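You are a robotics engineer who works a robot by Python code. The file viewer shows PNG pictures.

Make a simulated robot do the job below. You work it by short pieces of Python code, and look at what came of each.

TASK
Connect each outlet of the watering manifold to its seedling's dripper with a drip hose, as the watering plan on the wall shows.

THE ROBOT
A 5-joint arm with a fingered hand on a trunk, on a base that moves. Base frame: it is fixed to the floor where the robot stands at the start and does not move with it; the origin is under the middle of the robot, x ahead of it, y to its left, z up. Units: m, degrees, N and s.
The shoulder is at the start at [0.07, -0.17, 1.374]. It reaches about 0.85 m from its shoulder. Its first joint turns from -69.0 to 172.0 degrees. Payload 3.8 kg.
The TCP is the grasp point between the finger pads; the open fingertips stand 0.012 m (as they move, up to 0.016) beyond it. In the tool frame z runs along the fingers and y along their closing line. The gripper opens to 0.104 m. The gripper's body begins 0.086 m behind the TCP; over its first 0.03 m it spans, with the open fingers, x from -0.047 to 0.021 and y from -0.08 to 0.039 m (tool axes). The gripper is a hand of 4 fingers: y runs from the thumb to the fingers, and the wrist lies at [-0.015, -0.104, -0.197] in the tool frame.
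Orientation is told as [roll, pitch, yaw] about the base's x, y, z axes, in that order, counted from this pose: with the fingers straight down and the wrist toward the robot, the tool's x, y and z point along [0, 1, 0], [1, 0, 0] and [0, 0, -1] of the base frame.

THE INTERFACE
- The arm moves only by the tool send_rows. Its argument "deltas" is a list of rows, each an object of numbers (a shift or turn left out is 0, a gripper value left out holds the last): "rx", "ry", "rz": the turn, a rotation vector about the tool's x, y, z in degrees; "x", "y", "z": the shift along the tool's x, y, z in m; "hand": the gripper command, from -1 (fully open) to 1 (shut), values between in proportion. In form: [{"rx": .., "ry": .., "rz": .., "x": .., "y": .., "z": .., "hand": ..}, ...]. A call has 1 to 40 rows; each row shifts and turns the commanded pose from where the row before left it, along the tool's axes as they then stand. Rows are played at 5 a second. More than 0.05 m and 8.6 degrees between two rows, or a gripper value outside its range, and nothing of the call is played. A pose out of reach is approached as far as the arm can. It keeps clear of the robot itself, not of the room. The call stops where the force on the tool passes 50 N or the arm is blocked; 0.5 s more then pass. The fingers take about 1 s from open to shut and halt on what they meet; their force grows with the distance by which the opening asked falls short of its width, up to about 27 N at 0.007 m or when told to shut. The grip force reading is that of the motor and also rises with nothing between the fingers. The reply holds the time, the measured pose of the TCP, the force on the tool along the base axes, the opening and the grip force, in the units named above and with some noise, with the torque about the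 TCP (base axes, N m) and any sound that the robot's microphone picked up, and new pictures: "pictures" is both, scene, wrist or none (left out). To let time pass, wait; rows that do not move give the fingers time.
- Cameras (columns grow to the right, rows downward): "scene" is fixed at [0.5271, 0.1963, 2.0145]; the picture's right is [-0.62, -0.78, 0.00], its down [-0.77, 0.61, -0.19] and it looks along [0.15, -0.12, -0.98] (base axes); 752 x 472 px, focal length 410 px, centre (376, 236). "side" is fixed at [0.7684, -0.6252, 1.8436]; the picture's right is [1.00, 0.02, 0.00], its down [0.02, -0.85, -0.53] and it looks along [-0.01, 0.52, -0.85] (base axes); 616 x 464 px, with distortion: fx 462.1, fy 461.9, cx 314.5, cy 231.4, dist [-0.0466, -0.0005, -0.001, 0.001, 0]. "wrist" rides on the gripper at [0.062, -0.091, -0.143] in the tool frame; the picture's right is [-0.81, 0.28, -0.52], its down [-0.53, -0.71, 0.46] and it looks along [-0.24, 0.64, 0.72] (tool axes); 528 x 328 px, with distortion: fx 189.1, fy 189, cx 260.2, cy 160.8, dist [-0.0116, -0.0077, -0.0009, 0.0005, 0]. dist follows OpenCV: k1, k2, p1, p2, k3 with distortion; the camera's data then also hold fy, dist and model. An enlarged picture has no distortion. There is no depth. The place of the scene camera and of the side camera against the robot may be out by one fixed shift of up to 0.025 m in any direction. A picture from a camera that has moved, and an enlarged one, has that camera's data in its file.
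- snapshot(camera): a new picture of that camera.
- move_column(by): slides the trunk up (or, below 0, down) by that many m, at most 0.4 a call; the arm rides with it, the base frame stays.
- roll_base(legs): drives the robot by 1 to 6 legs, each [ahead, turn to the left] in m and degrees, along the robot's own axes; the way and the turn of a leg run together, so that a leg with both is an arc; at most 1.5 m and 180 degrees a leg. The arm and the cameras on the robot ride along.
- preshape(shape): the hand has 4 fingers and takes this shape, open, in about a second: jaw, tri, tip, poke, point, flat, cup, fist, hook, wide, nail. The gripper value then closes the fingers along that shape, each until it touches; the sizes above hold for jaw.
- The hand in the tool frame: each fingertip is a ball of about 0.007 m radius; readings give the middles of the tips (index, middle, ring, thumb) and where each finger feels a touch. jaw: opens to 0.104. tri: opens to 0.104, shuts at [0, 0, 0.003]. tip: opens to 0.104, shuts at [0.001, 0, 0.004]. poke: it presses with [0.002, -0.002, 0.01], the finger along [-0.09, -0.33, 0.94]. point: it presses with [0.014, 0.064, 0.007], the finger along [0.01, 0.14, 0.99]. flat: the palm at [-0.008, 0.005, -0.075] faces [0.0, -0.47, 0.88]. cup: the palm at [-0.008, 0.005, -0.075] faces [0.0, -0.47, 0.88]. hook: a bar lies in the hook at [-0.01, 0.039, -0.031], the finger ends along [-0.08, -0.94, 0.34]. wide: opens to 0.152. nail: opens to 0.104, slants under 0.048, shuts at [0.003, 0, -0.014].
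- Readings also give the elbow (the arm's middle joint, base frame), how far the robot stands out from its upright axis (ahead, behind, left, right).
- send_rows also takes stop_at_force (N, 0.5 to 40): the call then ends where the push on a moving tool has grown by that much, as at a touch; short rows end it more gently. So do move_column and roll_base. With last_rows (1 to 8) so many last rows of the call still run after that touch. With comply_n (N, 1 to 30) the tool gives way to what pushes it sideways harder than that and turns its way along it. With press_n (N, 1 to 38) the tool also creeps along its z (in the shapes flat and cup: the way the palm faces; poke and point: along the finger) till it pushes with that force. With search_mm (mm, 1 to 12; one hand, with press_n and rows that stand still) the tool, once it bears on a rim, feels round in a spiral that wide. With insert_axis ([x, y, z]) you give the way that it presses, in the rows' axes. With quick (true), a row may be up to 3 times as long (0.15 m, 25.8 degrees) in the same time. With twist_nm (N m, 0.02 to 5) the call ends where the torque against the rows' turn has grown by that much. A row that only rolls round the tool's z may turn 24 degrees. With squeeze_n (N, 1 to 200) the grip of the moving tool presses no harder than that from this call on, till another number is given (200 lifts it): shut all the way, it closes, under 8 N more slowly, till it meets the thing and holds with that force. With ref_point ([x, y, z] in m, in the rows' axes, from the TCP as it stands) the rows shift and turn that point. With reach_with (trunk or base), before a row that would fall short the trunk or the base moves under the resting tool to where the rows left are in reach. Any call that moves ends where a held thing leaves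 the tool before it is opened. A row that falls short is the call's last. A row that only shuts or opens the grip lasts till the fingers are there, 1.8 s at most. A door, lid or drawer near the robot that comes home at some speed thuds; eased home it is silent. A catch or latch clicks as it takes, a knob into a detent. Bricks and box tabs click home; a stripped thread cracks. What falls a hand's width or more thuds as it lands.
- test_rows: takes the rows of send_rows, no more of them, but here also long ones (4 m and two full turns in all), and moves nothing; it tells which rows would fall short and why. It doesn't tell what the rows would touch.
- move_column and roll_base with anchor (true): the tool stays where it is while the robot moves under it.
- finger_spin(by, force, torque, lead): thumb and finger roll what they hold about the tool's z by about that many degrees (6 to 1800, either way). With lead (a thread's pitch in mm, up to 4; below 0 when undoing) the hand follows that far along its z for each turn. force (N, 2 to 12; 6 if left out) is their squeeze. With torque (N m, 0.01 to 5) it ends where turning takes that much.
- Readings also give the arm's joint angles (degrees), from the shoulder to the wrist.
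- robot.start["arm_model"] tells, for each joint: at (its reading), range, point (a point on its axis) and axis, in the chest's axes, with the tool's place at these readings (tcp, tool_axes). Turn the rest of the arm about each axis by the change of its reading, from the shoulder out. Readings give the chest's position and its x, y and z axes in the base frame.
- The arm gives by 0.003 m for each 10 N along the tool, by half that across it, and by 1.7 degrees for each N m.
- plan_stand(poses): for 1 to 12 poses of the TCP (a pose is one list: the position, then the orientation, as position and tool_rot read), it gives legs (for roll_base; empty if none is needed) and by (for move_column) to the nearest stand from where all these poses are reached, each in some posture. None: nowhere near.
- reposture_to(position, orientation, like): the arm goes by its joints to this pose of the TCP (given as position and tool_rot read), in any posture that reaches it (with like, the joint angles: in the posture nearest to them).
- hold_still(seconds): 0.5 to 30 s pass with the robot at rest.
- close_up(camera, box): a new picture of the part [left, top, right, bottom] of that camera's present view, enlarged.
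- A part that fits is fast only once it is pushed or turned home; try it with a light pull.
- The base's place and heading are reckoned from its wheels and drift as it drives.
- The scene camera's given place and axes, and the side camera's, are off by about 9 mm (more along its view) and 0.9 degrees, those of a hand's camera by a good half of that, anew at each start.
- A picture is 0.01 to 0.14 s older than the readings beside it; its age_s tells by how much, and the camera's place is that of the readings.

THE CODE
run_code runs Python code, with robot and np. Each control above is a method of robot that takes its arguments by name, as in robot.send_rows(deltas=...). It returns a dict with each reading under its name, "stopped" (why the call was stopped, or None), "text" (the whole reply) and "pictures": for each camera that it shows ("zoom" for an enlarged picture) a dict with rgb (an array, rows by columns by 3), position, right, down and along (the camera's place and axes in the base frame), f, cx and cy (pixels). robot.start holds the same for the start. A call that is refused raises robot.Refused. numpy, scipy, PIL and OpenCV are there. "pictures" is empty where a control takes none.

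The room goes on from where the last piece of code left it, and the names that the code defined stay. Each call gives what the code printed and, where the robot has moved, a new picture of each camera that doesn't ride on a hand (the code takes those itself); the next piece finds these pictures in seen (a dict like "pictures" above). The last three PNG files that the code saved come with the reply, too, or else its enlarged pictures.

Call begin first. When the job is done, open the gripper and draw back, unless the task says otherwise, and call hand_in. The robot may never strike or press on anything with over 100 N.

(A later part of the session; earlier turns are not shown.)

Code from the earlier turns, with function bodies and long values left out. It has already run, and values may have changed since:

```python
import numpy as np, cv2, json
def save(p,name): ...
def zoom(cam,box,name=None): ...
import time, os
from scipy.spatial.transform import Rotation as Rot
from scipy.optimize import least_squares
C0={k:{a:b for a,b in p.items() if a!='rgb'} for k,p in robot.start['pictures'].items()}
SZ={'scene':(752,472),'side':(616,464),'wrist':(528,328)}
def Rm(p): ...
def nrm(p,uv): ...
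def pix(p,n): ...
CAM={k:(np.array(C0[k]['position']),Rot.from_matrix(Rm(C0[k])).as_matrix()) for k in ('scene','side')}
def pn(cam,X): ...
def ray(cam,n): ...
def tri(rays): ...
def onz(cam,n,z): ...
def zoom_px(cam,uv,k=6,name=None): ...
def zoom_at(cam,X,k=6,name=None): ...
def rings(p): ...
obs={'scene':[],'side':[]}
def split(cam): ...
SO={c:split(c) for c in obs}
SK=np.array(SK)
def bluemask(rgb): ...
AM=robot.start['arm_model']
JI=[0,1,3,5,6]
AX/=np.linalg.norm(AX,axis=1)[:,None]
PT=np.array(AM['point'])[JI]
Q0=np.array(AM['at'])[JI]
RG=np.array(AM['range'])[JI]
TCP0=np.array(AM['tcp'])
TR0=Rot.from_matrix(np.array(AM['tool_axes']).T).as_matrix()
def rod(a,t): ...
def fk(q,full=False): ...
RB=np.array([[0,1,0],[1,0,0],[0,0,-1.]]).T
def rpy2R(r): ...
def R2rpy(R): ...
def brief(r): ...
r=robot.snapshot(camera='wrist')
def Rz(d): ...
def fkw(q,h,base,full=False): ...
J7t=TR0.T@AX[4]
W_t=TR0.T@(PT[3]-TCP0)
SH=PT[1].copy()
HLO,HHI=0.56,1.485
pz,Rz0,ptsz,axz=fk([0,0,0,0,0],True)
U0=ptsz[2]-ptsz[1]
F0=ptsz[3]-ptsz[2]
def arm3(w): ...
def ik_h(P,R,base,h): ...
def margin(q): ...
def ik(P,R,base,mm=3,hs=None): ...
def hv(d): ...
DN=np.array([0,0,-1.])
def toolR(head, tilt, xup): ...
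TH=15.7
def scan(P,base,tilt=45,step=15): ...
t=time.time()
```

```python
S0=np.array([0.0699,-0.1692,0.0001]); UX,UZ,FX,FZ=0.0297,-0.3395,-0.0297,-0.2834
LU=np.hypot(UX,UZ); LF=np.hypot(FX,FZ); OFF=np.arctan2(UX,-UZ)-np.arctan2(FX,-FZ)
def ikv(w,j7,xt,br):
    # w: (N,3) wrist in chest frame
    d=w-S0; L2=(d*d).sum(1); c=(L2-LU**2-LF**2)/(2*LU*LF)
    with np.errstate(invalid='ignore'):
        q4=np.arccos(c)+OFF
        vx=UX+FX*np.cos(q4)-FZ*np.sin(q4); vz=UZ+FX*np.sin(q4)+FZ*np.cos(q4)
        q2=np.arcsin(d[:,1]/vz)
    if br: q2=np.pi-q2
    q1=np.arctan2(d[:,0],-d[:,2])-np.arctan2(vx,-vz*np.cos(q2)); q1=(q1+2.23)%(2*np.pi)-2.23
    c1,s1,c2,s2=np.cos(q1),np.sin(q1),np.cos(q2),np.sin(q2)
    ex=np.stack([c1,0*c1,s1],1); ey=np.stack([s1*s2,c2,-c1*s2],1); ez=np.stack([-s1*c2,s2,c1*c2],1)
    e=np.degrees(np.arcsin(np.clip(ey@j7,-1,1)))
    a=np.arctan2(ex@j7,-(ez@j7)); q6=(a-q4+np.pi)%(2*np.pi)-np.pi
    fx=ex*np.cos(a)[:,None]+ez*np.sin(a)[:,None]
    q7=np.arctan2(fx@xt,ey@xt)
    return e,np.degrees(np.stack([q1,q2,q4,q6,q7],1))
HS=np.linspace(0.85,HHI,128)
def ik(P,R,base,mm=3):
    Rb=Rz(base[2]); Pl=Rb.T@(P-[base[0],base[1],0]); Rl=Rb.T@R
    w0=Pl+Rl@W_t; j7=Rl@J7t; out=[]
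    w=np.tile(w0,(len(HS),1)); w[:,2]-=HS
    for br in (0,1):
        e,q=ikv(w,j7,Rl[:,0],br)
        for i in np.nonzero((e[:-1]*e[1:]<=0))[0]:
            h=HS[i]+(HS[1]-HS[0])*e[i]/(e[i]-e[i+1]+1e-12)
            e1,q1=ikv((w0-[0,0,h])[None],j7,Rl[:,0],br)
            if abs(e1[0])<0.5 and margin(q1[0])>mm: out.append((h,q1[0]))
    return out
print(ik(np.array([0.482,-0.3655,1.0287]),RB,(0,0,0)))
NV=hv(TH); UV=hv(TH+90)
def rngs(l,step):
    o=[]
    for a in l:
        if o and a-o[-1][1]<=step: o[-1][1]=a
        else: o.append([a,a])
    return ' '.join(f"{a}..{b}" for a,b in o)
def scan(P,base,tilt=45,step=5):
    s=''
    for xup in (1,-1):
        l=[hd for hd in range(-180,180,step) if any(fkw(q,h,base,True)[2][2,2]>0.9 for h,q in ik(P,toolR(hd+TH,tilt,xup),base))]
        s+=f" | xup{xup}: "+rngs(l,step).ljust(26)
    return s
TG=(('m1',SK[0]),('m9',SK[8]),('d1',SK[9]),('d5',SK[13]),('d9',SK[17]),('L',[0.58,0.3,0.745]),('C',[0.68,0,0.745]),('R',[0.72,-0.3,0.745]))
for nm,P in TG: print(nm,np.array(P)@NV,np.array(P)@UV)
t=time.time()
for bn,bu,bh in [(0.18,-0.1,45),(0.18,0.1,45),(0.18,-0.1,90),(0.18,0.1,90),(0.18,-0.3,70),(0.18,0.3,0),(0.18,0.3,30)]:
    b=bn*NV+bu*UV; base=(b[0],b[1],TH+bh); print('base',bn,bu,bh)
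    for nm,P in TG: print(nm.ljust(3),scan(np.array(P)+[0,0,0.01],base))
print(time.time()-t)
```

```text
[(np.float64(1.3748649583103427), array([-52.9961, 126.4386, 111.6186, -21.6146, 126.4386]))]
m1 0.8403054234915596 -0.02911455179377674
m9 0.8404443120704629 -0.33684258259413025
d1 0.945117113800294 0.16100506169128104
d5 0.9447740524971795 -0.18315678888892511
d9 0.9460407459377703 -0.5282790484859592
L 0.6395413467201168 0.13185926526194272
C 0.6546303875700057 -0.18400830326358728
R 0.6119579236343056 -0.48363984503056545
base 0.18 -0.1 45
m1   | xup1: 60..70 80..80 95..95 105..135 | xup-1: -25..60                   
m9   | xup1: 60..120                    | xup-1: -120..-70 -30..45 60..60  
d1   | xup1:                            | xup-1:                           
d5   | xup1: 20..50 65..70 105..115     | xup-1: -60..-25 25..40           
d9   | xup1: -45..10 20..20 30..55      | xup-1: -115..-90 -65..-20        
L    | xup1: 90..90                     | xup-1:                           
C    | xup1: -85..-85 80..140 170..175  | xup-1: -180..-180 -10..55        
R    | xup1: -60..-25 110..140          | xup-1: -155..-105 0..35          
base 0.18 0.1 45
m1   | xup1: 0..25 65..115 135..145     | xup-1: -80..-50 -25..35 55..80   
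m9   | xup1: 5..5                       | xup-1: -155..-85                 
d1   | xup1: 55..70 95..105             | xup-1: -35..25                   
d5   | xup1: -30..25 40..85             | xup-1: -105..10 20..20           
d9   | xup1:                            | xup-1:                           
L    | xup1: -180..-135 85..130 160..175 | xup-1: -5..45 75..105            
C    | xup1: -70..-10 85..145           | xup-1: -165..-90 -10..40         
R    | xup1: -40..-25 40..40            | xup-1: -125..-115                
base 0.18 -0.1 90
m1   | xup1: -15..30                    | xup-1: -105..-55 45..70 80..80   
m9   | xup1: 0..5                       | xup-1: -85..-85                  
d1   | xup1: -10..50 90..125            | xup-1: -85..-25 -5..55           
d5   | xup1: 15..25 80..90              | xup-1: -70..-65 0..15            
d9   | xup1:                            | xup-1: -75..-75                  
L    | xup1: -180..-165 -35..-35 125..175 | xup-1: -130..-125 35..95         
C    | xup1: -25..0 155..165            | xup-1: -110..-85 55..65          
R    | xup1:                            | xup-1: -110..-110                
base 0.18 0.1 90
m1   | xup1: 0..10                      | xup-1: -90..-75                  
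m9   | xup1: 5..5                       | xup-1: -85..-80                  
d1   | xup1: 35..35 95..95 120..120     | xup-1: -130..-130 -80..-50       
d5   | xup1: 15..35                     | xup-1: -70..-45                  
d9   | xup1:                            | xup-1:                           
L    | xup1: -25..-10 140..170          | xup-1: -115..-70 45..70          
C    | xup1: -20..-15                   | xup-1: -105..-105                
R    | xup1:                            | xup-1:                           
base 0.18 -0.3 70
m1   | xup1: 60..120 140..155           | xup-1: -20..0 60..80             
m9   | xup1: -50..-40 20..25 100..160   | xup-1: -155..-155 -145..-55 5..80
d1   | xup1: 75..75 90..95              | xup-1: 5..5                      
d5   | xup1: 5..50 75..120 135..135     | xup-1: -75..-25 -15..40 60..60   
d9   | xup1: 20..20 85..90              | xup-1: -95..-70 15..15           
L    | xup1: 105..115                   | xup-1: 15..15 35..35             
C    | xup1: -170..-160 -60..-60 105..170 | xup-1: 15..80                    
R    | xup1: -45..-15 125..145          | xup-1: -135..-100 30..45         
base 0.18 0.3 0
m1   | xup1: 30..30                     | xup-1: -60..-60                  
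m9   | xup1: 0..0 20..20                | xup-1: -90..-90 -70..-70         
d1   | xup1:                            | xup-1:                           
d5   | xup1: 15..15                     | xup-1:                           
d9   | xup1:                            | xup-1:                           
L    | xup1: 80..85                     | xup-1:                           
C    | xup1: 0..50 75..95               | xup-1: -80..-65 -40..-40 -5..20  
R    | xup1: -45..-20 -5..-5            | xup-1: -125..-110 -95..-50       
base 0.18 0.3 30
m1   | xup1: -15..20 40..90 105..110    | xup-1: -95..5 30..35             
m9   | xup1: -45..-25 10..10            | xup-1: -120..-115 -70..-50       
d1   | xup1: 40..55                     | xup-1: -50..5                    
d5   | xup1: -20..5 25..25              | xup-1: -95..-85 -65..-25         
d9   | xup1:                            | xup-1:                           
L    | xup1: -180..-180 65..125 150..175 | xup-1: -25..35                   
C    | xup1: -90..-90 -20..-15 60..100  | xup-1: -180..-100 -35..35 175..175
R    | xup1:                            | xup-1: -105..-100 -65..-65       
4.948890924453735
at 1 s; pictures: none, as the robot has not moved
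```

```python
ST={}
def upd(r,quiet=True):
    ST['r']=r; ST['P']=np.array(r['position']); ST['R']=rpy2R(r['tool_rot']); ST['q']=np.array(r['joint angles'])[JI]
    cp=r['chest position']; ax=np.array(r['chest axes']); ST['h']=cp[2]; ST['base']=(cp[0],cp[1],np.degrees(np.arctan2(ax[0][1],ax[0][0])))
    ST['F']=np.array(r['contact_force']); ST['w']=r['width']
    if r['stopped'] or not quiet: show()
    return r
def show():
    r=ST['r']; print('t',r['time'],'P',ST['P'],'rot',r['tool_rot'],'q',ST['q'],'h',ST['h'],'base',np.round(ST['base'],4),'F',ST['F'],'w',r['width'],'g',r['gripper_force'],'stop',r['stopped'],{k:r[k] for k in r if k not in KNOWN})
KNOWN=set(r.keys())|set(robot.start.keys())
def rows(d,**k): return upd(robot.send_rows(deltas=d,**k))
def hand(w): return float(np.clip(1-2*w/0.104,-1,1))
r=rows([{'hand':hand(0.014)}]*2); show(); print(r['fingertips']); print(r['text'])
r=robot.snapshot(camera='wrist'); p=r['pictures']['wrist']; save(p,'a.png')
HE_t=ST['R'].T@(p['position']-ST['P']); HE_R=Rot.from_matrix(Rm(p)).as_matrix()@ST['R']; print(HE_t,HE_R)
def wcam(P=None,R=None):
    if P is None: P,R=ST['P'],ST['R']
    return P+R@HE_t,HE_R@R.T
uv=pix(C0['wrist'],pn(wcam(),ST['P']))[0]; print(uv)
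zoom_px('wrist',uv,3,'b.png')
zoom('side',[120,310,223,387],'c.png')
```

```text
t 3.1 P [ 0.482  -0.3655  1.0287] rot [0.1, 0.0, 0.0] q [-53.  126.6 111.6 -21.6 126.6] h 1.374 base [0.0001 0.0003 0.    ] F [ 0.  -0.3  0.1] w 0.0148 g 0.0 stop None {'mean force': [0.16, -0.21, 0.18], "joints allow a turn about the tool's z of": [0.0, 0.0]}
[[0.001, 0.0129, 0.0032], [-0.0097, -0.0034, -0.0464], [-0.0247, -0.0067, -0.0547], [0.0005, -0.0141, 0.0021]]
time: 3.1
position: [0.482, -0.3655, 1.0287]
tool_rot: [0.1, 0.0, 0.0]
contact_force: [0.0, -0.3, 0.1]
mean force: [0.16, -0.21, 0.18]
moment: [-0.01, 0.0, 0.04]
width: 0.0148
gripper_force: 0.0
shape: tip
fingertips: [[0.001, 0.0129, 0.0032], [-0.0097, -0.0034, -0.0464], [-0.0247, -0.0067, -0.0547], [0.0005, -0.0141, 0.0021]]
joint angles: [-53.0, 126.6, 0.0, 111.6, 0.0, -21.6, 126.6]
elbow: [0.2502, -0.4421, 1.4744]
joints allow a turn about the tool's z of: [0.0, 0.0]
trunk travel left (down, up): [-0.826, 0.114]
robot x, y, heading: [-0.0007, -0.0011, 0.3]
stands out: [0.525, 0.272, 0.309, 0.518]
chest position: [0.0001, 0.0003, 1.374]
chest axes: [[1.0, 0.0, 0.0], [0.0, 1.0, 0.0003], [0.0, -0.0003, 1.0]]
[ 0.0606 -0.0915 -0.1419] [[-0.8087  0.2767 -0.5192]
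 [-0.5351 -0.7127  0.4536]
 [-0.2445  0.6446  0.7244]]
[260.9464 194.6009]
at 3 s; pictures: scene, side, a.png, b.png, c.png
```

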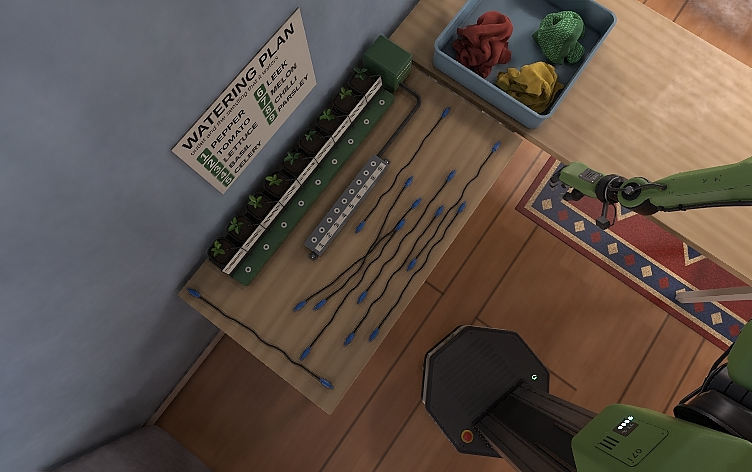

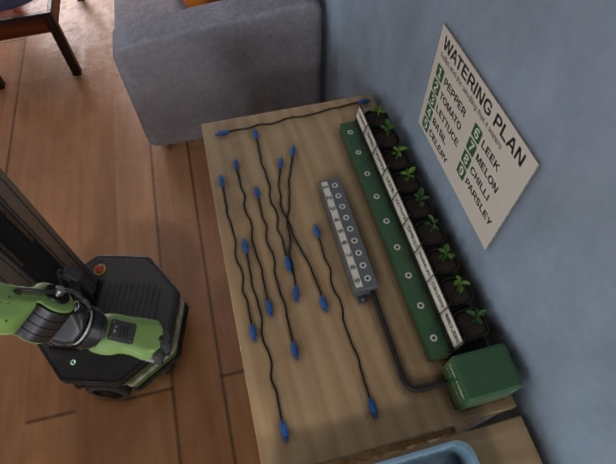

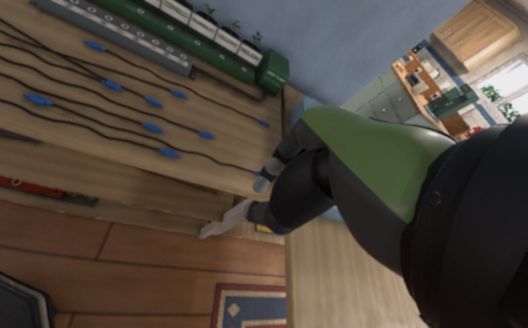

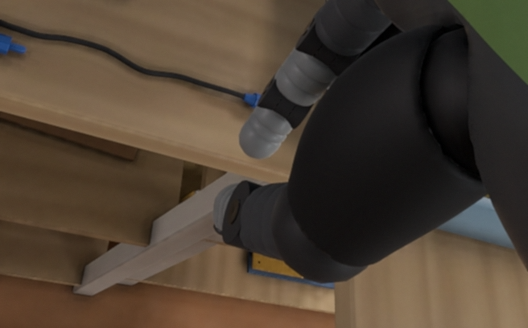

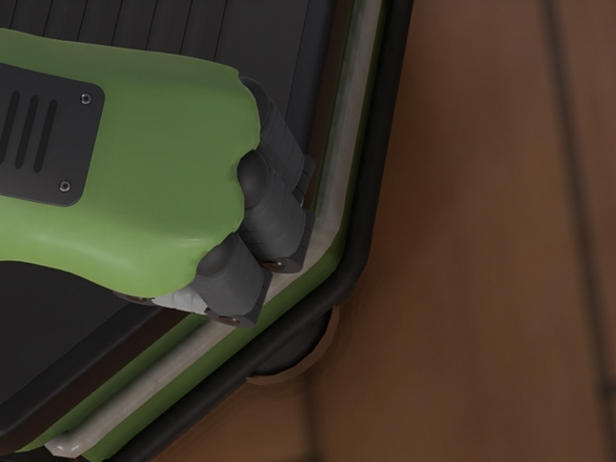

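```python
def q7(q): return [float(q[0]),float(q[1]),0.,float(q[2]),0.,float(q[3]),float(q[4])]
def repost(q):
    P,R=fkw(q,ST['h'],ST['base'])
    return upd(robot.reposture_to(position=[float(x) for x in P],orientation=[float(x) for x in R2rpy(R)],like=q7(q)))
def wvis(cam,X):
    o,R=cam; q=(np.array(X).reshape(-1,3)-o)@R.T; n=q[:,:2]/np.maximum(q[:,2:],1e-3); uv=n*189+[260,161]
    ok=(q[:,2]>0.05)&(uv[:,0]>15)&(uv[:,0]<510)&(uv[:,1]>12)&(uv[:,1]<315)
    occ=((uv[:,0]>240)&(uv[:,1]>95)&(uv[:,1]<245))|((uv[:,0]>340)&(uv[:,1]>95))
    return ok&~occ,uv
rng=np.random.default_rng(0); cand=[]
for i in range(60000):
    q=rng.uniform(RG[:,0]+6,RG[:,1]-6)
    if q[1]>110 : continue
    P,R,pts,_=fkw(q,1.374,(0,0,0),True)
    if not(0.5<P@NV<0.85 and -0.5<P@UV<0.1 and 0.92<P[2]<1.1): continue
    cam=wcam(P,R)
    if cam[0][2]<0.95 or pts[3,2]<1.0: continue
    v,uv=wvis(cam,SK)
    if v.sum()>=14:
        d=SK[4]-cam[0]; el=np.degrees(np.arcsin(-d[2]/np.linalg.norm(d)))
        cand.append((q,P,np.linalg.norm(d),el,v.sum()))
print(len(cand))
cand.sort(key=lambda c:c[2])
for c in cand[:40]: print(np.round(c[0]),c[1],round(c[2],2),round(c[3]),c[4])
```

```text
87
[ 50. -15.  23.  -4. -22.] [0.7841 0.0418 0.9726] 0.36 47 18
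[ 30. -13.  51.  -2. -19.] [ 0.7419 -0.0099  0.9581] 0.37 37 17
[ 60. -15.  13. -24. -47.] [0.7596 0.0321 0.9532] 0.37 47 16
[ 55. -10.  21. -48. 115.] [ 0.7467 -0.0072  0.9308] 0.38 61 16
[  64.  -13.   11.  -19. -113.] [ 0.8274 -0.0118  1.0388] 0.38 53 18
[  32.  -17.   59.  -16. -134.] [ 0.7656 -0.0106  1.0501] 0.39 42 14
[ 60. -12.  23. -32. -58.] [ 0.7962 -0.0241  1.0066] 0.39 53 17
[  30.   -8.   54.  -22. -104.] [ 0.7396 -0.1065  0.9355] 0.39 28 16
[ 40. -13.  50. -42. -57.] [ 0.7262 -0.0214  0.9407] 0.39 41 14
[ 47. -17.  41. -61. 137.] [0.7263 0.0737 0.9728] 0.4 63 15
[ 62.  -8.  11. -60. 149.] [ 0.7287 -0.0568  0.9308] 0.4 55 15
[ 56.  -4.  25. -48.  67.] [ 0.7571 -0.0697  0.95  ] 0.4 63 16
[  36.  -11.   55.  -36. -119.] [ 0.7553 -0.0672  0.9704] 0.4 38 15
[ 48. -15.  44. -67.  90.] [0.7095 0.0626 0.9816] 0.42 67 14
[ 56. -14.  34. -49. -36.] [0.7503 0.0148 1.0022] 0.43 55 16
[ 42.  -9.  55. -79. 150.] [ 0.6984 -0.0508  0.9524] 0.43 53 17
[ 51. -13.  44. -33.  -7.] [0.7965 0.0165 1.0537] 0.43 60 17
[ 43.  -1.  49. -67. 101.] [ 0.7237 -0.1272  0.9415] 0.43 54 14
[  49.   -3.   26.    5. -158.] [ 0.8345 -0.1545  1.0616] 0.43 41 15
[ 30. -10.  73. -45. -82.] [ 0.719  -0.0831  0.9948] 0.43 38 17
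[ 62.  -3.  26. -48.  20.] [ 0.7817 -0.1061  1.01  ] 0.44 63 14
[ 17. -10.  79. -50.  79.] [ 0.6411 -0.0264  0.9243] 0.44 45 18
[ 68.  -1.  16. -69.   6.] [ 0.6942 -0.1339  0.9875] 0.45 59 14
[ 40.  -0.  62. -80.  81.] [ 0.6869 -0.1267  0.9643] 0.45 56 17
[ 22.  -6.  84. -41. -49.] [ 0.6907 -0.1229  0.9967] 0.45 36 16
[ 37.  -7.  64. -64. 106.] [ 0.731  -0.0527  0.9949] 0.46 58 15
[ 34.   4.  63. -46.  61.] [ 0.7369 -0.1759  0.9701] 0.46 50 14
[ 49. -16.  56. -90. 138.] [0.6927 0.037  1.0281] 0.46 65 17
[ 54.   0.  44. -80.  14.] [ 0.6854 -0.1518  0.9896] 0.46 58 16
[  37.   -4.   62.  -34. -129.] [ 0.7842 -0.1637  1.0431] 0.46 40 17
[ 11.  -7.  86. -15.  15.] [ 0.6623 -0.0834  1.0017] 0.47 38 14
[ 45.  -5.  58. -71.  95.] [ 0.7416 -0.077   1.0128] 0.47 62 17
[ 44. -17.  64. -58. -42.] [0.7331 0.0243 1.0571] 0.47 53 18
[ 66.  -1.  24. -68.  68.] [ 0.7532 -0.1116  1.0227] 0.47 66 17
[ 12.  -7.  94. -27. -46.] [ 0.6581 -0.1278  1.0223] 0.47 33 16
[ 42.   2.  65. -80.  61.] [ 0.6928 -0.15    0.9927] 0.48 57 16
[ 19.   3.  80. -41.  69.] [ 0.6773 -0.1611  0.9538] 0.48 43 15
[ 13.  -8.  95. -33. -43.] [ 0.6553 -0.1125  1.0221] 0.48 34 16
[  38.  -14.   76. -106.   81.] [0.5994 0.0178 1.0189] 0.48 62 15
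[ 22. -11.  92. -50. -46.] [ 0.674  -0.0833  1.0358] 0.48 40 17
at 3 s; pictures: none, as the robot has not moved
```

```python
import glob
def cleanup():
    for f in glob.glob('*_zoom.png'):
        try: os.remove(f)
        except: pass
def rings2(p,lo=8,hi=140):
    g=p['rgb'].astype(np.float32); mn=cv2.GaussianBlur(g.min(2),(0,0),0.7); found=[]
    for thr in (70,85,100,115,130,150):
        m=(mn>thr).astype(np.uint8)
        cs,h=cv2.findContours(m,cv2.RETR_CCOMP,cv2.CHAIN_APPROX_NONE)
        for i,c in enumerate(cs):
            if h[0][i][3]!=-1 or h[0][i][2]==-1 or len(c)<24: continue
            (x,y),(a,b),t=cv2.fitEllipse(c); A=cv2.contourArea(c)
            if not(lo<a and b<hi and abs(A/(np.pi*a*b/4)-1)<0.025): continue
            ci=cs[h[0][i][2]]
            if len(ci)<8: continue
            (x2,y2),(a2,b2),_=cv2.fitEllipse(ci)
            if np.hypot(x-x2,y-y2)<0.06*b+0.5 and 0.38<b2/b<0.66: found.append((x,y,a,b))
    out=[]
    F=np.array(found).reshape(-1,4)
    for f in F:
        if any(np.hypot(*(f[:2]-o[:2]))<f[3]/3 for o in out): continue
        out.append(np.median(F[np.hypot(*(F[:,:2]-f[:2]).T)<f[3]/3],axis=0))
    return np.array(out).reshape(-1,4)
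def cover(uv,k,cam='wrist'):
    W,H=SZ[cam]; w,h=W/k*0.8,H/k*0.75; left=list(range(len(uv))); cs=[]
    while left:
        best=None
        for i in left:
            for sx in(0,1):
                for sy in (0,1):
                    x0=uv[i,0]-sx*w;y0=uv[i,1]-sy*h
                    ins=[j for j in left if x0-1e-6<=uv[j,0]<=x0+w+1e-6 and y0-1e-6<=uv[j,1]<=y0+h+1e-6]
                    if best is None or len(ins)>len(best): best=ins
        cs.append((uv[best].min(0)+uv[best].max(0))/2); left=[j for j in left if j not in best]
    return cs
def wrist_rings(k=4,cam=None,X=None):
    cam=cam or wcam(); X=SK if X is None else X
    v,uv=wvis(cam,X); uv=pix(C0['wrist'],pn(cam,X[v])); N=[]; ps=[]
    for c in cover(uv,k):
        p=zoom_px('wrist',c,k); ps.append(p)
        for q in rings2(p):
            n=nrm(p,q[:2])[0]
            if not any(np.linalg.norm(n-m)<0.005 for m in N): N.append(n)
    return np.array(N).reshape(-1,2),ps
CAL=[]
def calpose(q):
    repost(np.array(q,float)); upd(robot.hold_still(seconds=0.5)); show()
    N,ps=wrist_rings(); CAL.append(dict(P=ST['P'].copy(),R=ST['R'].copy(),q=ST['q'].copy(),h=ST['h'],base=ST['base'],N=N,ps=ps,full=robot.snapshot(camera='wrist')['pictures']['wrist']))
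    print(len(N),len(ps),'fk err',fkw(ST['q'],ST['h'],ST['base'])[0]-ST['P'])
t=time.time()
calpose([42,2,65,-80,61]); print(time.time()-t)
calpose([56,-4,25,-48,67]); print(time.time()-t)
save(CAL[-1]['full'],'a.png'); save(CAL[-1]['ps'][0],'b.png'); cleanup()
```

```text
t 8.5 P [ 0.6953 -0.1557  0.9948] rot [24.1, 20.0, -50.3] q [ 42.    2.   64.7 -79.8  61.1] h 1.3754 base [ 0.0005 -0.0001  0.    ] F [ 0.2  0.  -0.3] w 0.0158 g 0.0 stop None {'mean force': [-0.17, 0.11, -0.12]}
16 4 fk err [0.0013 0.0001 0.0022]
8.574674844741821
t 11.0 P [ 0.7598 -0.0737  0.9538] rot [33.4, 21.3, -47.3] q [ 56.7  -4.   23.7 -47.6  66.8] h 1.3754 base [ 0.0004 -0.0002  0.    ] F [ 0.3 -0.6  1.1] w 0.0158 g 0.1 stop None {'mean force': [0.12, 0.43, 0.15]}
17 4 fk err [ 0.0006 -0.0008  0.0008]
14.61316180229187
at 11 s; pictures: scene, side, a.png, b.png
```

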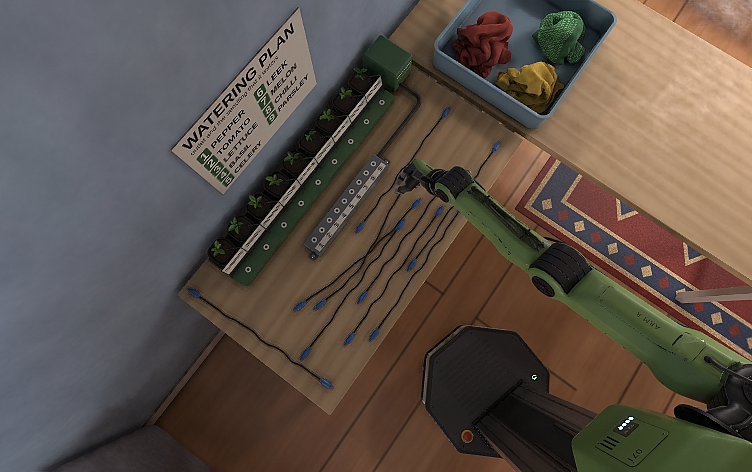

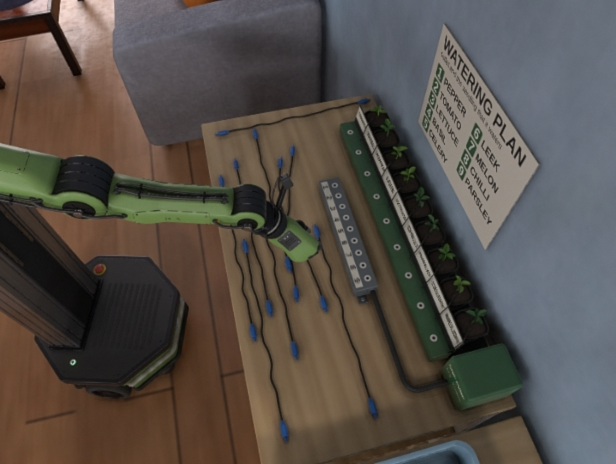

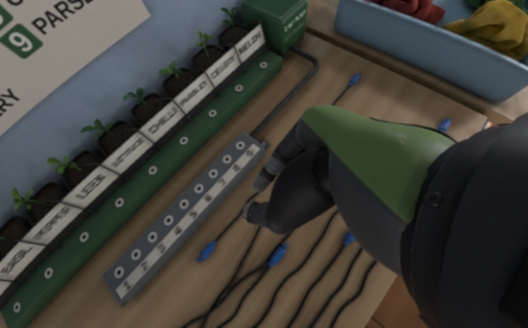

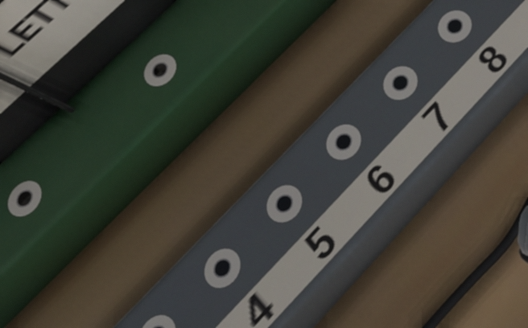

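```python
def handviews():
    X=ST['P']+ST['R']@np.array([-0.01,0,-0.05])
    CAL[-1]['hv']={c:zoom_at(c,X,6) for c in ('scene','side')}
handviews()
for q in ([55,-10,23,-48,115],[47,-17,43,-61,137],[42,-9,57,-79,150],[19,3,80,-41,69],[51,-13,44,-33,-7],[30,-13,53,-2,-19],[22,-6,84,-41,-49],[36,-11,55,-36,-119],[64,-13,13,-19,-113]):
    calpose(q); handviews()
def grid(ims,nc,sc=1.0):
    ims=[(i['rgb'] if isinstance(i,dict) else i) for i in ims]
    H=max(i.shape[0] for i in ims);W=max(i.shape[1] for i in ims); nr=(len(ims)+nc-1)//nc
    G=np.zeros((nr*H,nc*W,3),np.uint8)
    for k,i in enumerate(ims): G[k//nc*H:k//nc*H+i.shape[0],k%nc*W:k%nc*W+i.shape[1]]=i
    return cv2.resize(G,None,fx=sc,fy=sc,interpolation=cv2.INTER_AREA) if sc!=1 else G
save(grid([c['hv']['scene'] for c in CAL[1:]],4,0.5),'a.png'); save(grid([c['hv']['side'] for c in CAL[1:]],4,0.55),'b.png'); cleanup()
```

```text
t 13.1 P [ 0.7581 -0.0021  0.9499] rot [39.5, 49.2, -80.5] q [ 55.6 -10.   21.8 -47.4 114.9] h 1.3754 base [ 0.0005 -0.0001  0.    ] F [0.5 0.8 0.4] w 0.0158 g 0.0 stop None {'mean force': [-0.05, 0.0, 0.0]}
16 4 fk err [0.0002 0.0012 0.0004]
t 14.8 P [0.7323 0.0737 0.9869] rot [26.9, 65.0, -105.6] q [ 47.1 -17.   42.9 -61.  137. ] h 1.3754 base [0.0005 0.     0.    ] F [0.4 0.2 0.3] w 0.0158 g 0.1 stop None {'mean force': [0.35, -0.23, -0.42]}
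16 4 fk err [ 0.0008 -0.      0.0002]
t 16.5 P [ 0.7097 -0.0498  0.9706] rot [7.8, 57.7, -139.3] q [ 42.2  -9.   56.7 -78.8 150. ] h 1.3754 base [0.0005 0.0001 0.    ] F [ 0.3 -0.3 -0.8] w 0.0158 g 0.0 stop None {'mean force': [0.42, 0.18, 0.01]}
17 4 fk err [0.0003 0.0008 0.0012]
t 19.2 P [ 0.6816 -0.1623  0.962 ] rot [50.8, 2.3, -49.5] q [ 19.1   3.   79.9 -40.8  69.1] h 1.3754 base [ 0.0004 -0.0002  0.    ] F [-0.1  0.  -0.1] w 0.0158 g 0.1 stop None {'mean force': [-0.14, -0.17, 0.0]}
16 3 fk err [0.001  0.0003 0.0013]
t 22.0 P [0.798  0.0181 1.0592] rot [2.0, -26.1, 12.5] q [ 51.1 -13.   43.9 -32.8  -7.1] h 1.3754 base [ 0.0005 -0.0002  0.    ] F [-0.3 -0.4  0.7] w 0.0158 g 0.0 stop None {'mean force': [0.17, 0.09, 0.01]}
18 4 fk err [ 0.0005 -0.0001  0.0001]
t 23.9 P [ 0.7451 -0.0084  0.9759] rot [-10.8, -44.2, 17.0] q [ 30.  -13.   53.   -2.1 -19.1] h 1.3754 base [ 0.0005 -0.0001  0.    ] F [-1.6 -0.3 -0.6] w 0.0158 g 0.0 stop None {'mean force': [0.03, 0.11, -0.02]}
16 4 fk err [ 0.0008 -0.0003 -0.0001]
t 26.0 P [ 0.69   -0.1247  0.9985] rot [-40.2, -16.3, 39.5] q [ 22.1  -6.   83.9 -40.8 -49.2] h 1.3754 base [ 0.0005 -0.0001  0.    ] F [-0.2  0.  -0.3] w 0.0158 g 0.0 stop None {'mean force': [-0.08, 0.25, 0.14]}
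16 4 fk err [ 0.0014 -0.0004  0.0008]
t 28.7 P [ 0.7583 -0.0673  0.9752] rot [-69.9, 32.9, 77.2] q [  36.2  -11.    54.7  -35.8 -118.9] h 1.3754 base [ 0.0005 -0.0001  0.    ] F [-0.7  0.6  0.5] w 0.0158 g 0.1 stop None {'mean force': [0.21, 0.15, 0.09]}
18 5 fk err [-0.0002  0.0007  0.0007]
t 31.1 P [ 0.8327 -0.0177  1.0492] rot [-71.8, 30.3, 77.7] q [  63.   -13.    15.3  -20.3 -113.2] h 1.3745 base [0.0006 0.0005 0.    ] F [-0.1  0.  -0.2] w 0.0158 g 0.0 stop None {'mean force': [0.29, -0.35, 0.04]}
18 5 fk err [0.0008 0.0006 0.0003]
at 31 s; pictures: scene, side, a.png, b.png
```

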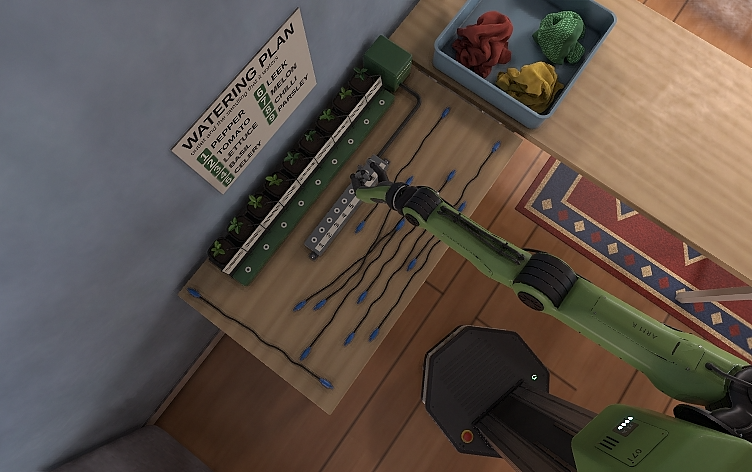

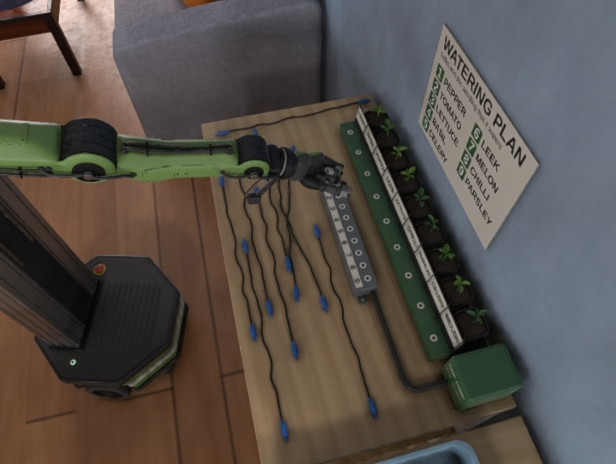

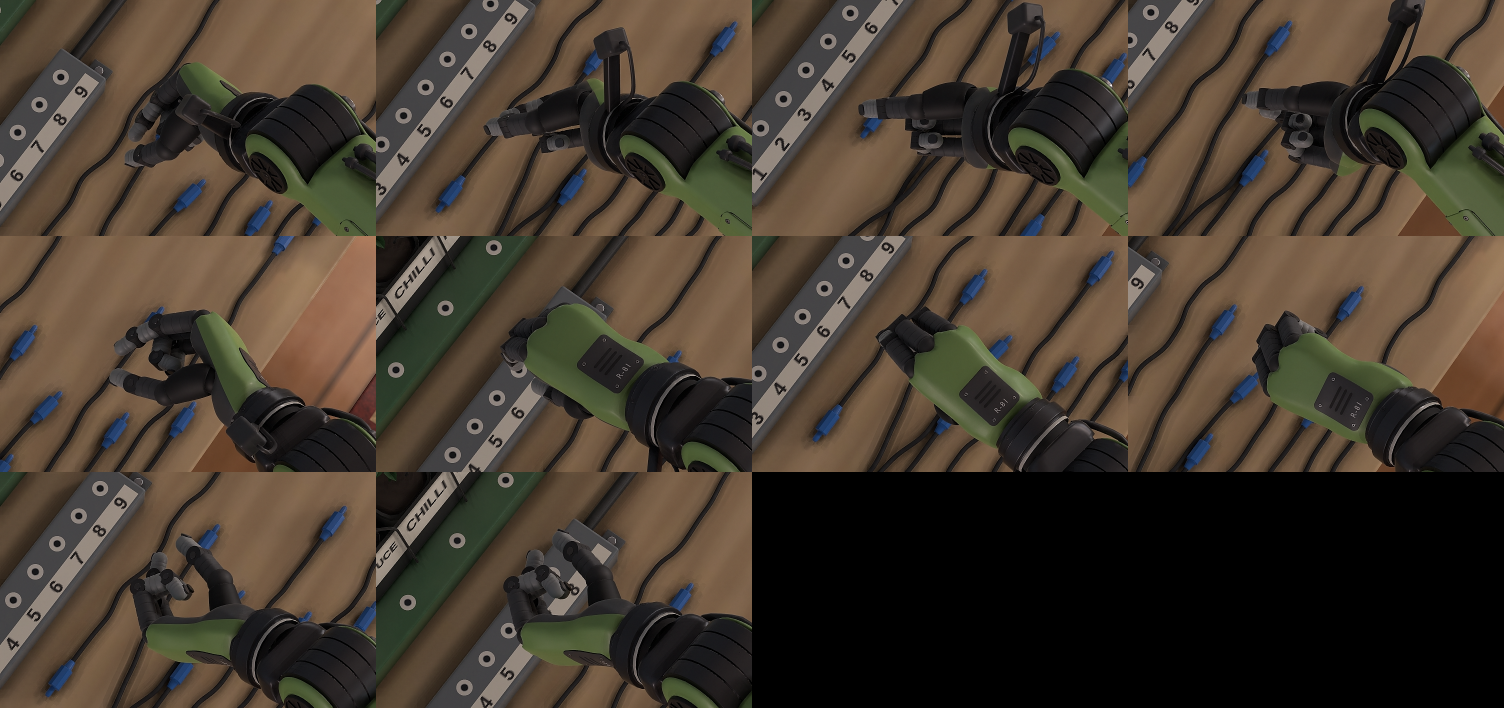

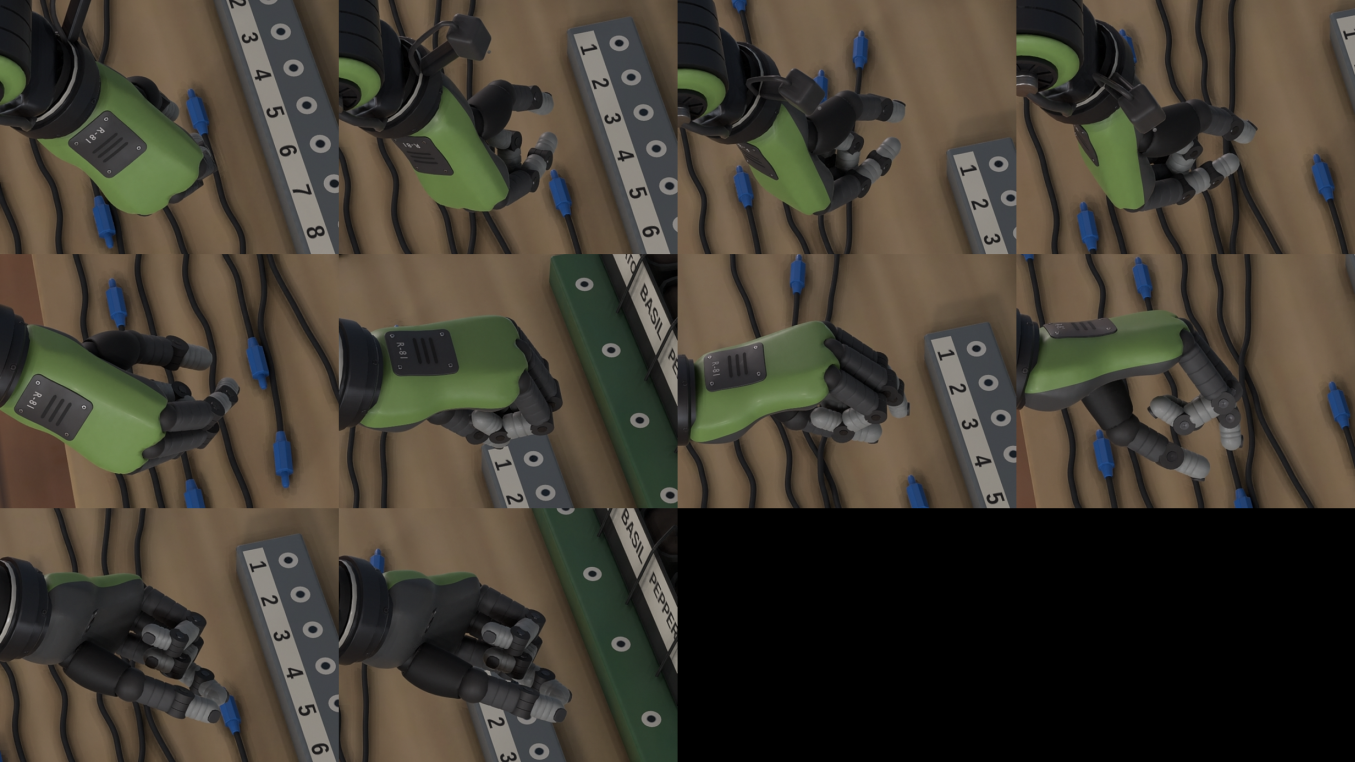

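```python
def skm(v):
    a=[v[0:3]+i*v[4]*hv(v[3]-90) for i in range(9)]; b=[v[5:8]+i*v[9]*hv(v[8]-90) for i in range(9)]
    return np.array(a+b)
def match(N,cam,X,tol=0.05):
    n=pn(cam,X); best=None
    for a in N:
        for b in n:
            d=a-b
            if np.linalg.norm(d)>0.12: continue
            D=np.linalg.norm(N[:,None]-(n+d)[None],axis=2); c=np.minimum(D.min(1),0.03).sum()
            if best is None or c<best[0]: best=(c,D.argmin(1),D.min(1))
    return best[1],best[2]<tol
HE_t0,HE_R0=HE_t.copy(),HE_R.copy(); CAM0=dict(CAM)
for c in CAL:
    c['id'],ok=match(c['N'],wcam(c['P'],c['R']),SK,0.03); c['ok']=ok; print(sorted(c['id'][ok]),(~ok).sum())
def unpack(x):
    return skm(x[:10]),HE_t0+x[10:13],Rot.from_rotvec(x[13:16]).as_matrix()@HE_R0,{c:(CAM0[c][0]+x[16+6*i:19+6*i],Rot.from_rotvec(x[19+6*i:22+6*i]).as_matrix()@CAM0[c][1]) for i,c in enumerate(('scene','side'))}
def res(x,parts=False):
    X,t,R,cams=unpack(x); o=[];w=[]
    for k,c in enumerate(CAL):
        d=x[28+6*k:34+6*k]; P=c['P']+d[:3]; Rt=Rot.from_rotvec(d[3:]).as_matrix()@c['R']
        w.append((pn((P+Rt@t,R@Rt.T),X[c['id'][c['ok']]])-c['N'][c['ok']]).ravel()/0.0004); o.append(np.r_[d[:3]/0.0004,d[3:]/0.0012])
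    f=[(pn(cams[c],X)-SO[c]).ravel()/0.0001 for c in cams]
    pr=np.r_[x[10:13]/0.005,x[13:16]/0.01,x[16:19]/0.02,x[19:22]/0.016,x[22:25]/0.02,x[25:28]/0.016]
    if parts: return [np.sqrt((np.concatenate(a)**2).mean()) for a in (w,o,f)]
    return np.concatenate(w+o+f+[pr])
x0=np.r_[SK[0],15.7,0.0384,SK[9],15.7,0.086,np.zeros(18+6*len(CAL))]
s=least_squares(res,x0,x_scale='jac',loss='soft_l1'); xs=s.x; print(xs[:10],'\n',xs[10:16],'\n',xs[16:28],res(xs,True)); print(xs[28:].reshape(-1,6))
print(np.sqrt(np.diag(np.linalg.inv(s.jac.T@s.jac)))[:28])
```

```text
[np.int64(0), np.int64(1), np.int64(2), np.int64(3), np.int64(4), np.int64(5), np.int64(6), np.int64(7), np.int64(8), np.int64(11), np.int64(12), np.int64(13), np.int64(14), np.int64(15), np.int64(16)] 1
[np.int64(0), np.int64(1), np.int64(2), np.int64(3), np.int64(4), np.int64(5), np.int64(6), np.int64(7)] 9
[np.int64(0), np.int64(1), np.int64(2), np.int64(3), np.int64(4), np.int64(5), np.int64(6), np.int64(7), np.int64(10), np.int64(11), np.int64(12), np.int64(13), np.int64(14)] 3
[np.int64(0), np.int64(1), np.int64(2), np.int64(3), np.int64(4), np.int64(5), np.int64(6), np.int64(9), np.int64(10), np.int64(11), np.int64(12), np.int64(13), np.int64(14)] 3
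[np.int64(0), np.int64(1), np.int64(2), np.int64(3), np.int64(4), np.int64(5), np.int64(6), np.int64(7), np.int64(10), np.int64(11), np.int64(12), np.int64(13), np.int64(14)] 4
[np.int64(0), np.int64(1), np.int64(2), np.int64(3), np.int64(4), np.int64(5), np.int64(6), np.int64(7), np.int64(8), np.int64(11), np.int64(12), np.int64(13), np.int64(14), np.int64(15), np.int64(16), np.int64(17)] 0
[np.int64(0), np.int64(1), np.int64(2), np.int64(3), np.int64(4), np.int64(5), np.int64(6), np.int64(7), np.int64(8), np.int64(9), np.int64(10), np.int64(11), np.int64(12), np.int64(13), np.int64(14), np.int64(15), np.int64(16), np.int64(17)] 0
[np.int64(0), np.int64(1), np.int64(2), np.int64(3), np.int64(4), np.int64(5), np.int64(6), np.int64(7), np.int64(8), np.int64(11), np.int64(12), np.int64(13), np.int64(14), np.int64(15), np.int64(16), np.int64(17)] 0
[np.int64(0), np.int64(1), np.int64(2), np.int64(3), np.int64(4), np.int64(5), np.int64(6), np.int64(7), np.int64(8), np.int64(11), np.int64(12), np.int64(13), np.int64(14), np.int64(15), np.int64(16), np.int64(17)] 0
[np.int64(0), np.int64(1), np.int64(2), np.int64(3), np.int64(4), np.int64(5), np.int64(6), np.int64(7), np.int64(8), np.int64(9), np.int64(10), np.int64(11), np.int64(12), np.int64(13), np.int64(14), np.int64(15), np.int64(16), np.int64(17)] 0
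[np.int64(0), np.int64(1), np.int64(2), np.int64(3), np.int64(4), np.int64(5), np.int64(6), np.int64(7), np.int64(8), np.int64(9), np.int64(10), np.int64(11), np.int64(12), np.int64(13), np.int64(14), np.int64(15), np.int64(16), np.int64(17)] 0
[ 0.8196  0.1933  0.7955 15.6009  0.038   0.8683  0.4023  0.7955 15.5936  0.0851] 
 [-0.0018  0.0033 -0.0017  0.0066  0.0011 -0.0065] 
 [ 0.0012  0.0102  0.0087 -0.0071 -0.0139  0.0059  0.0071  0.0043  0.0009 -0.0069 -0.0043 -0.0015] [np.float64(0.3898622638615904), np.float64(11.218798156745095), np.float64(0.1589288239968332)]
[[ 0.0003 -0.0002  0.0016  0.0013 -0.0004  0.0003]
 [-0.0098  0.035   0.0001  0.0007  0.0005  0.0005]
 [ 0.0001  0.0006  0.0001 -0.0005 -0.0004  0.001 ]
 [ 0.0003 -0.0004 -0.0001 -0.0008 -0.0003 -0.0031]
 [-0.0007 -0.      0.0001  0.0002  0.0005  0.0005]
 [-0.     -0.0002  0.     -0.0007 -0.0005 -0.0007]
 [-0.0001  0.0001 -0.0008 -0.0002  0.0001  0.0014]
 [ 0.0006 -0.0003  0.0001  0.0007  0.0001 -0.0012]
 [ 0.0002 -0.0005  0.0001 -0.0011 -0.0005 -0.0015]
 [-0.0011  0.0001 -0.0003  0.0005  0.001  -0.0013]
 [ 0.0002  0.0002 -0.0001  0.0011 -0.0007  0.0013]]
[0.0006 0.0006 0.0007 0.0434 0.0001 0.0007 0.001  0.0007 0.0435 0.0002 0.0003 0.0004 0.0007 0.0006 0.0006 0.0006 0.003  0.0018 0.0022 0.0014 0.0023 0.0008
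 0.0017 0.0013 0.0021 0.0009 0.0013 0.0009]
at 31 s; pictures: none, as the robot has not moved
```

```python
def apply(xs):
    global SK,HE_t,HE_R,CAM
    SK,HE_t,HE_R,CAM=unpack(xs)
apply(xs)
for c in CAL:
    D=np.linalg.norm(c['N'][:,None]-pn(wcam(c['P'],c['R']),SK)[None],axis=2); c['id']=D.argmin(1); c['ok']=D.min(1)<0.015; print(c['ok'].sum(),len(c['ok']),end='; ')
xs[28:]=0
s=least_squares(res,xs,x_scale='jac',loss='soft_l1'); xs=s.x; print(xs[:10],'\n',xs[10:16],'\n',xs[16:28],res(xs,True)); apply(xs)
TH=15.6; NV=hv(TH); UV=hv(TH+90)
def bluef(rgb):
    g=cv2.GaussianBlur(rgb.astype(np.float32),(0,0),0.6); return (g[...,2]-g[...,0])/(g[...,2]+g[...,0]+12)
def blobs(p,amin=60):
    g=p['rgb'].astype(float); m=((bluef(p['rgb'])>0.22)).astype(np.uint8)
    m=cv2.morphologyEx(m,cv2.MORPH_CLOSE,np.ones((3,3),np.uint8))
    n,l,st,ce=cv2.connectedComponentsWithStats(m); out=[]
    for i in range(1,n):
        if st[i,4]>=amin:
            x,y,w,h,_=st[i]; out.append(dict(m=l==i,c=ce[i],a=st[i,4],edge=(x==0 or y==0 or x+w==m.shape[1] or y+h==m.shape[0])))
    return out
ims=[]
for X in ([0.78,0.06,0.77],[0.58,0.42,0.77]):
    for c in ('scene','side'):
        p=zoom_at(c,X,12); im=p['rgb'].copy()
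        for b in blobs(p):
            cs,_=cv2.findContours(b['m'].astype(np.uint8),cv2.RETR_EXTERNAL,cv2.CHAIN_APPROX_NONE); cv2.drawContours(im,cs,-1,(255,255,0),1)
        ims.append(im)
save(grid(ims,2),'a.png'); cleanup()
```

```text
16 16; 17 17; 16 16; 16 16; 17 17; 16 16; 18 18; 16 16; 16 16; 18 18; 18 18; [ 0.819   0.1933  0.7959 15.6215  0.038   0.8676  0.4023  0.7959 15.6132  0.0851] 
 [-0.0019  0.0031 -0.0023  0.0063  0.001  -0.0064] 
 [ 0.0006  0.0101  0.009  -0.0071 -0.0138  0.0062  0.0069  0.0044  0.0012 -0.0069 -0.0041 -0.0012] [np.float64(0.3747153807307725), np.float64(1.0175350585172591), np.float64(0.1598028444575006)]
at 31 s; pictures: a.png
```

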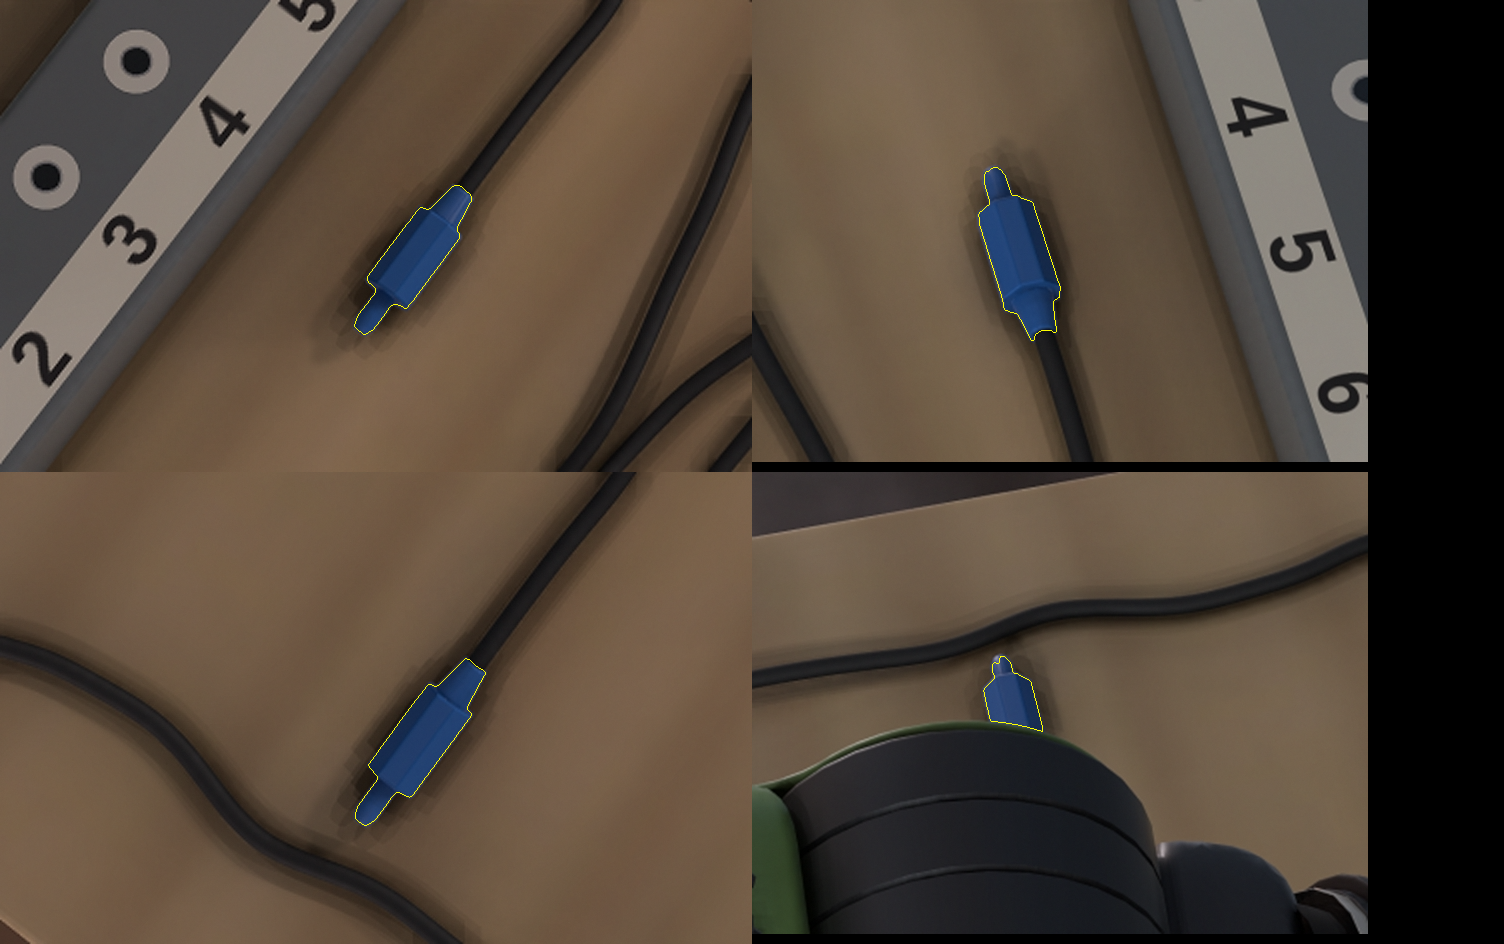

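```python
from skimage import measure as _m
```

```text
Traceback (most recent call last):
  File "code16", line 2, in <module>
    from skimage import measure as _m
ModuleNotFoundError: No module named 'skimage'
at 31 s; pictures: none, as the robot has not moved
```

```python
PD=np.array([0.024,0.0068,0.011,0.0028,0.009,0.0052,0.0035])  # body L, body r, barb L, barb r, cone L, cone r1, r2
def sdf(s,r,D):
    L,rb,lb,r0,lc,r1,r2=D
    def box(a,b): return np.minimum(np.maximum(a,b),0)+np.hypot(np.maximum(a,0),np.maximum(b,0))
    d1=box(np.abs(s)-L/2,r-rb)
    d2=np.hypot(s-np.clip(s,0,L/2+lb-r0),r)-r0
    rr=r1+(r2-r1)*np.clip((-L/2-s)/lc,0,1)
    d3=box(np.abs(s+L/2+lc/2-0.002)-(lc/2+0.002),r-rr)
    return np.minimum(np.minimum(d1,d2),d3)
TS=np.linspace(-0.03,0.03,121)
def raysd(o,d,C,a,D):
    t0=((C-o)*d).sum(-1); B=o+d*t0[:,None]-C
    sb=B@a; sd=d@a; bb=(B*B).sum(1)
    def f(T):
        s=sb[:,None]+sd[:,None]*T; r=np.sqrt(np.maximum(bb[:,None]+T*T-s*s,0)); return sdf(s,r,D)
    v=f(TS[None]); T=TS[v.argmin(1)][:,None]+np.linspace(-5e-4,5e-4,21)[None]
    return f(T).min(1)
def contour_rays(p,cam,m,step=2):
    up=cv2.resize(cv2.GaussianBlur(m.astype(np.float32),(0,0),0.7),None,fx=4,fy=4,interpolation=cv2.INTER_LINEAR)>0.5
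    cs,_=cv2.findContours(up.astype(np.uint8),cv2.RETR_EXTERNAL,cv2.CHAIN_APPROX_NONE)
    uv=np.concatenate([c.reshape(-1,2) for c in cs]).astype(float); uv=(uv+0.5)/4-0.5
    H,W=m.shape; uv=uv[(uv[:,0]>1)&(uv[:,1]>1)&(uv[:,0]<W-2)&(uv[:,1]<H-2)]
    uv=uv[::max(1,len(uv)//140)]
    o,R=CAM[cam] if isinstance(cam,str) else cam
    d=np.c_[nrm(p,uv),np.ones(len(uv))]@R; d/=np.linalg.norm(d,axis=1)[:,None]
    return np.tile(o,(len(d),1)),d,uv
def av(hd,el): return hv(hd)*np.cos(np.radians(el))+np.array([0,0,np.sin(np.radians(el))])
def nearest_blob(p,cam,X):
    uv=pix(p,pn(cam,X))[0]; bs=blobs(p); return min(bs,key=lambda b:np.linalg.norm(b['c']-uv))
V=[]
for c in ('scene','side'):
    p=zoom_at(c,[0.765,0.06,0.77],10); b=nearest_blob(p,c,[0.765,0.06,0.77]); V.append((c,p,b))
X,e=tri([ray(c,nrm(p,b['c'])[0]) for c,p,b in V]); print(X,e)
RR=[contour_rays(p,c,b['m']) for c,p,b in V]; O=np.concatenate([r[0] for r in RR]); Dd=np.concatenate([r[1] for r in RR])
f=lambda x: raysd(O,Dd,x[:3],av(x[3],x[4]),x[5:])/0.0002
s=least_squares(f,np.r_[X,105,0,PD],x_scale=[1e-3]*3+[2,2]+[1e-3]*7,loss='soft_l1',diff_step=None); print(s.x[:5],s.x[5:]*1000,np.std(s.fun)); cleanup()
```

```text
[0.7705 0.0552 0.7665] 0.0001836685812071405
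[  0.7704   0.0553   0.7668 105.7935  -1.624 ] [23.8748  6.73   12.4601  2.6936  9.7532  4.581   3.2852] 1.343323643760364
at 31 s; pictures: 140_zoom.png, 141_zoom.png
```

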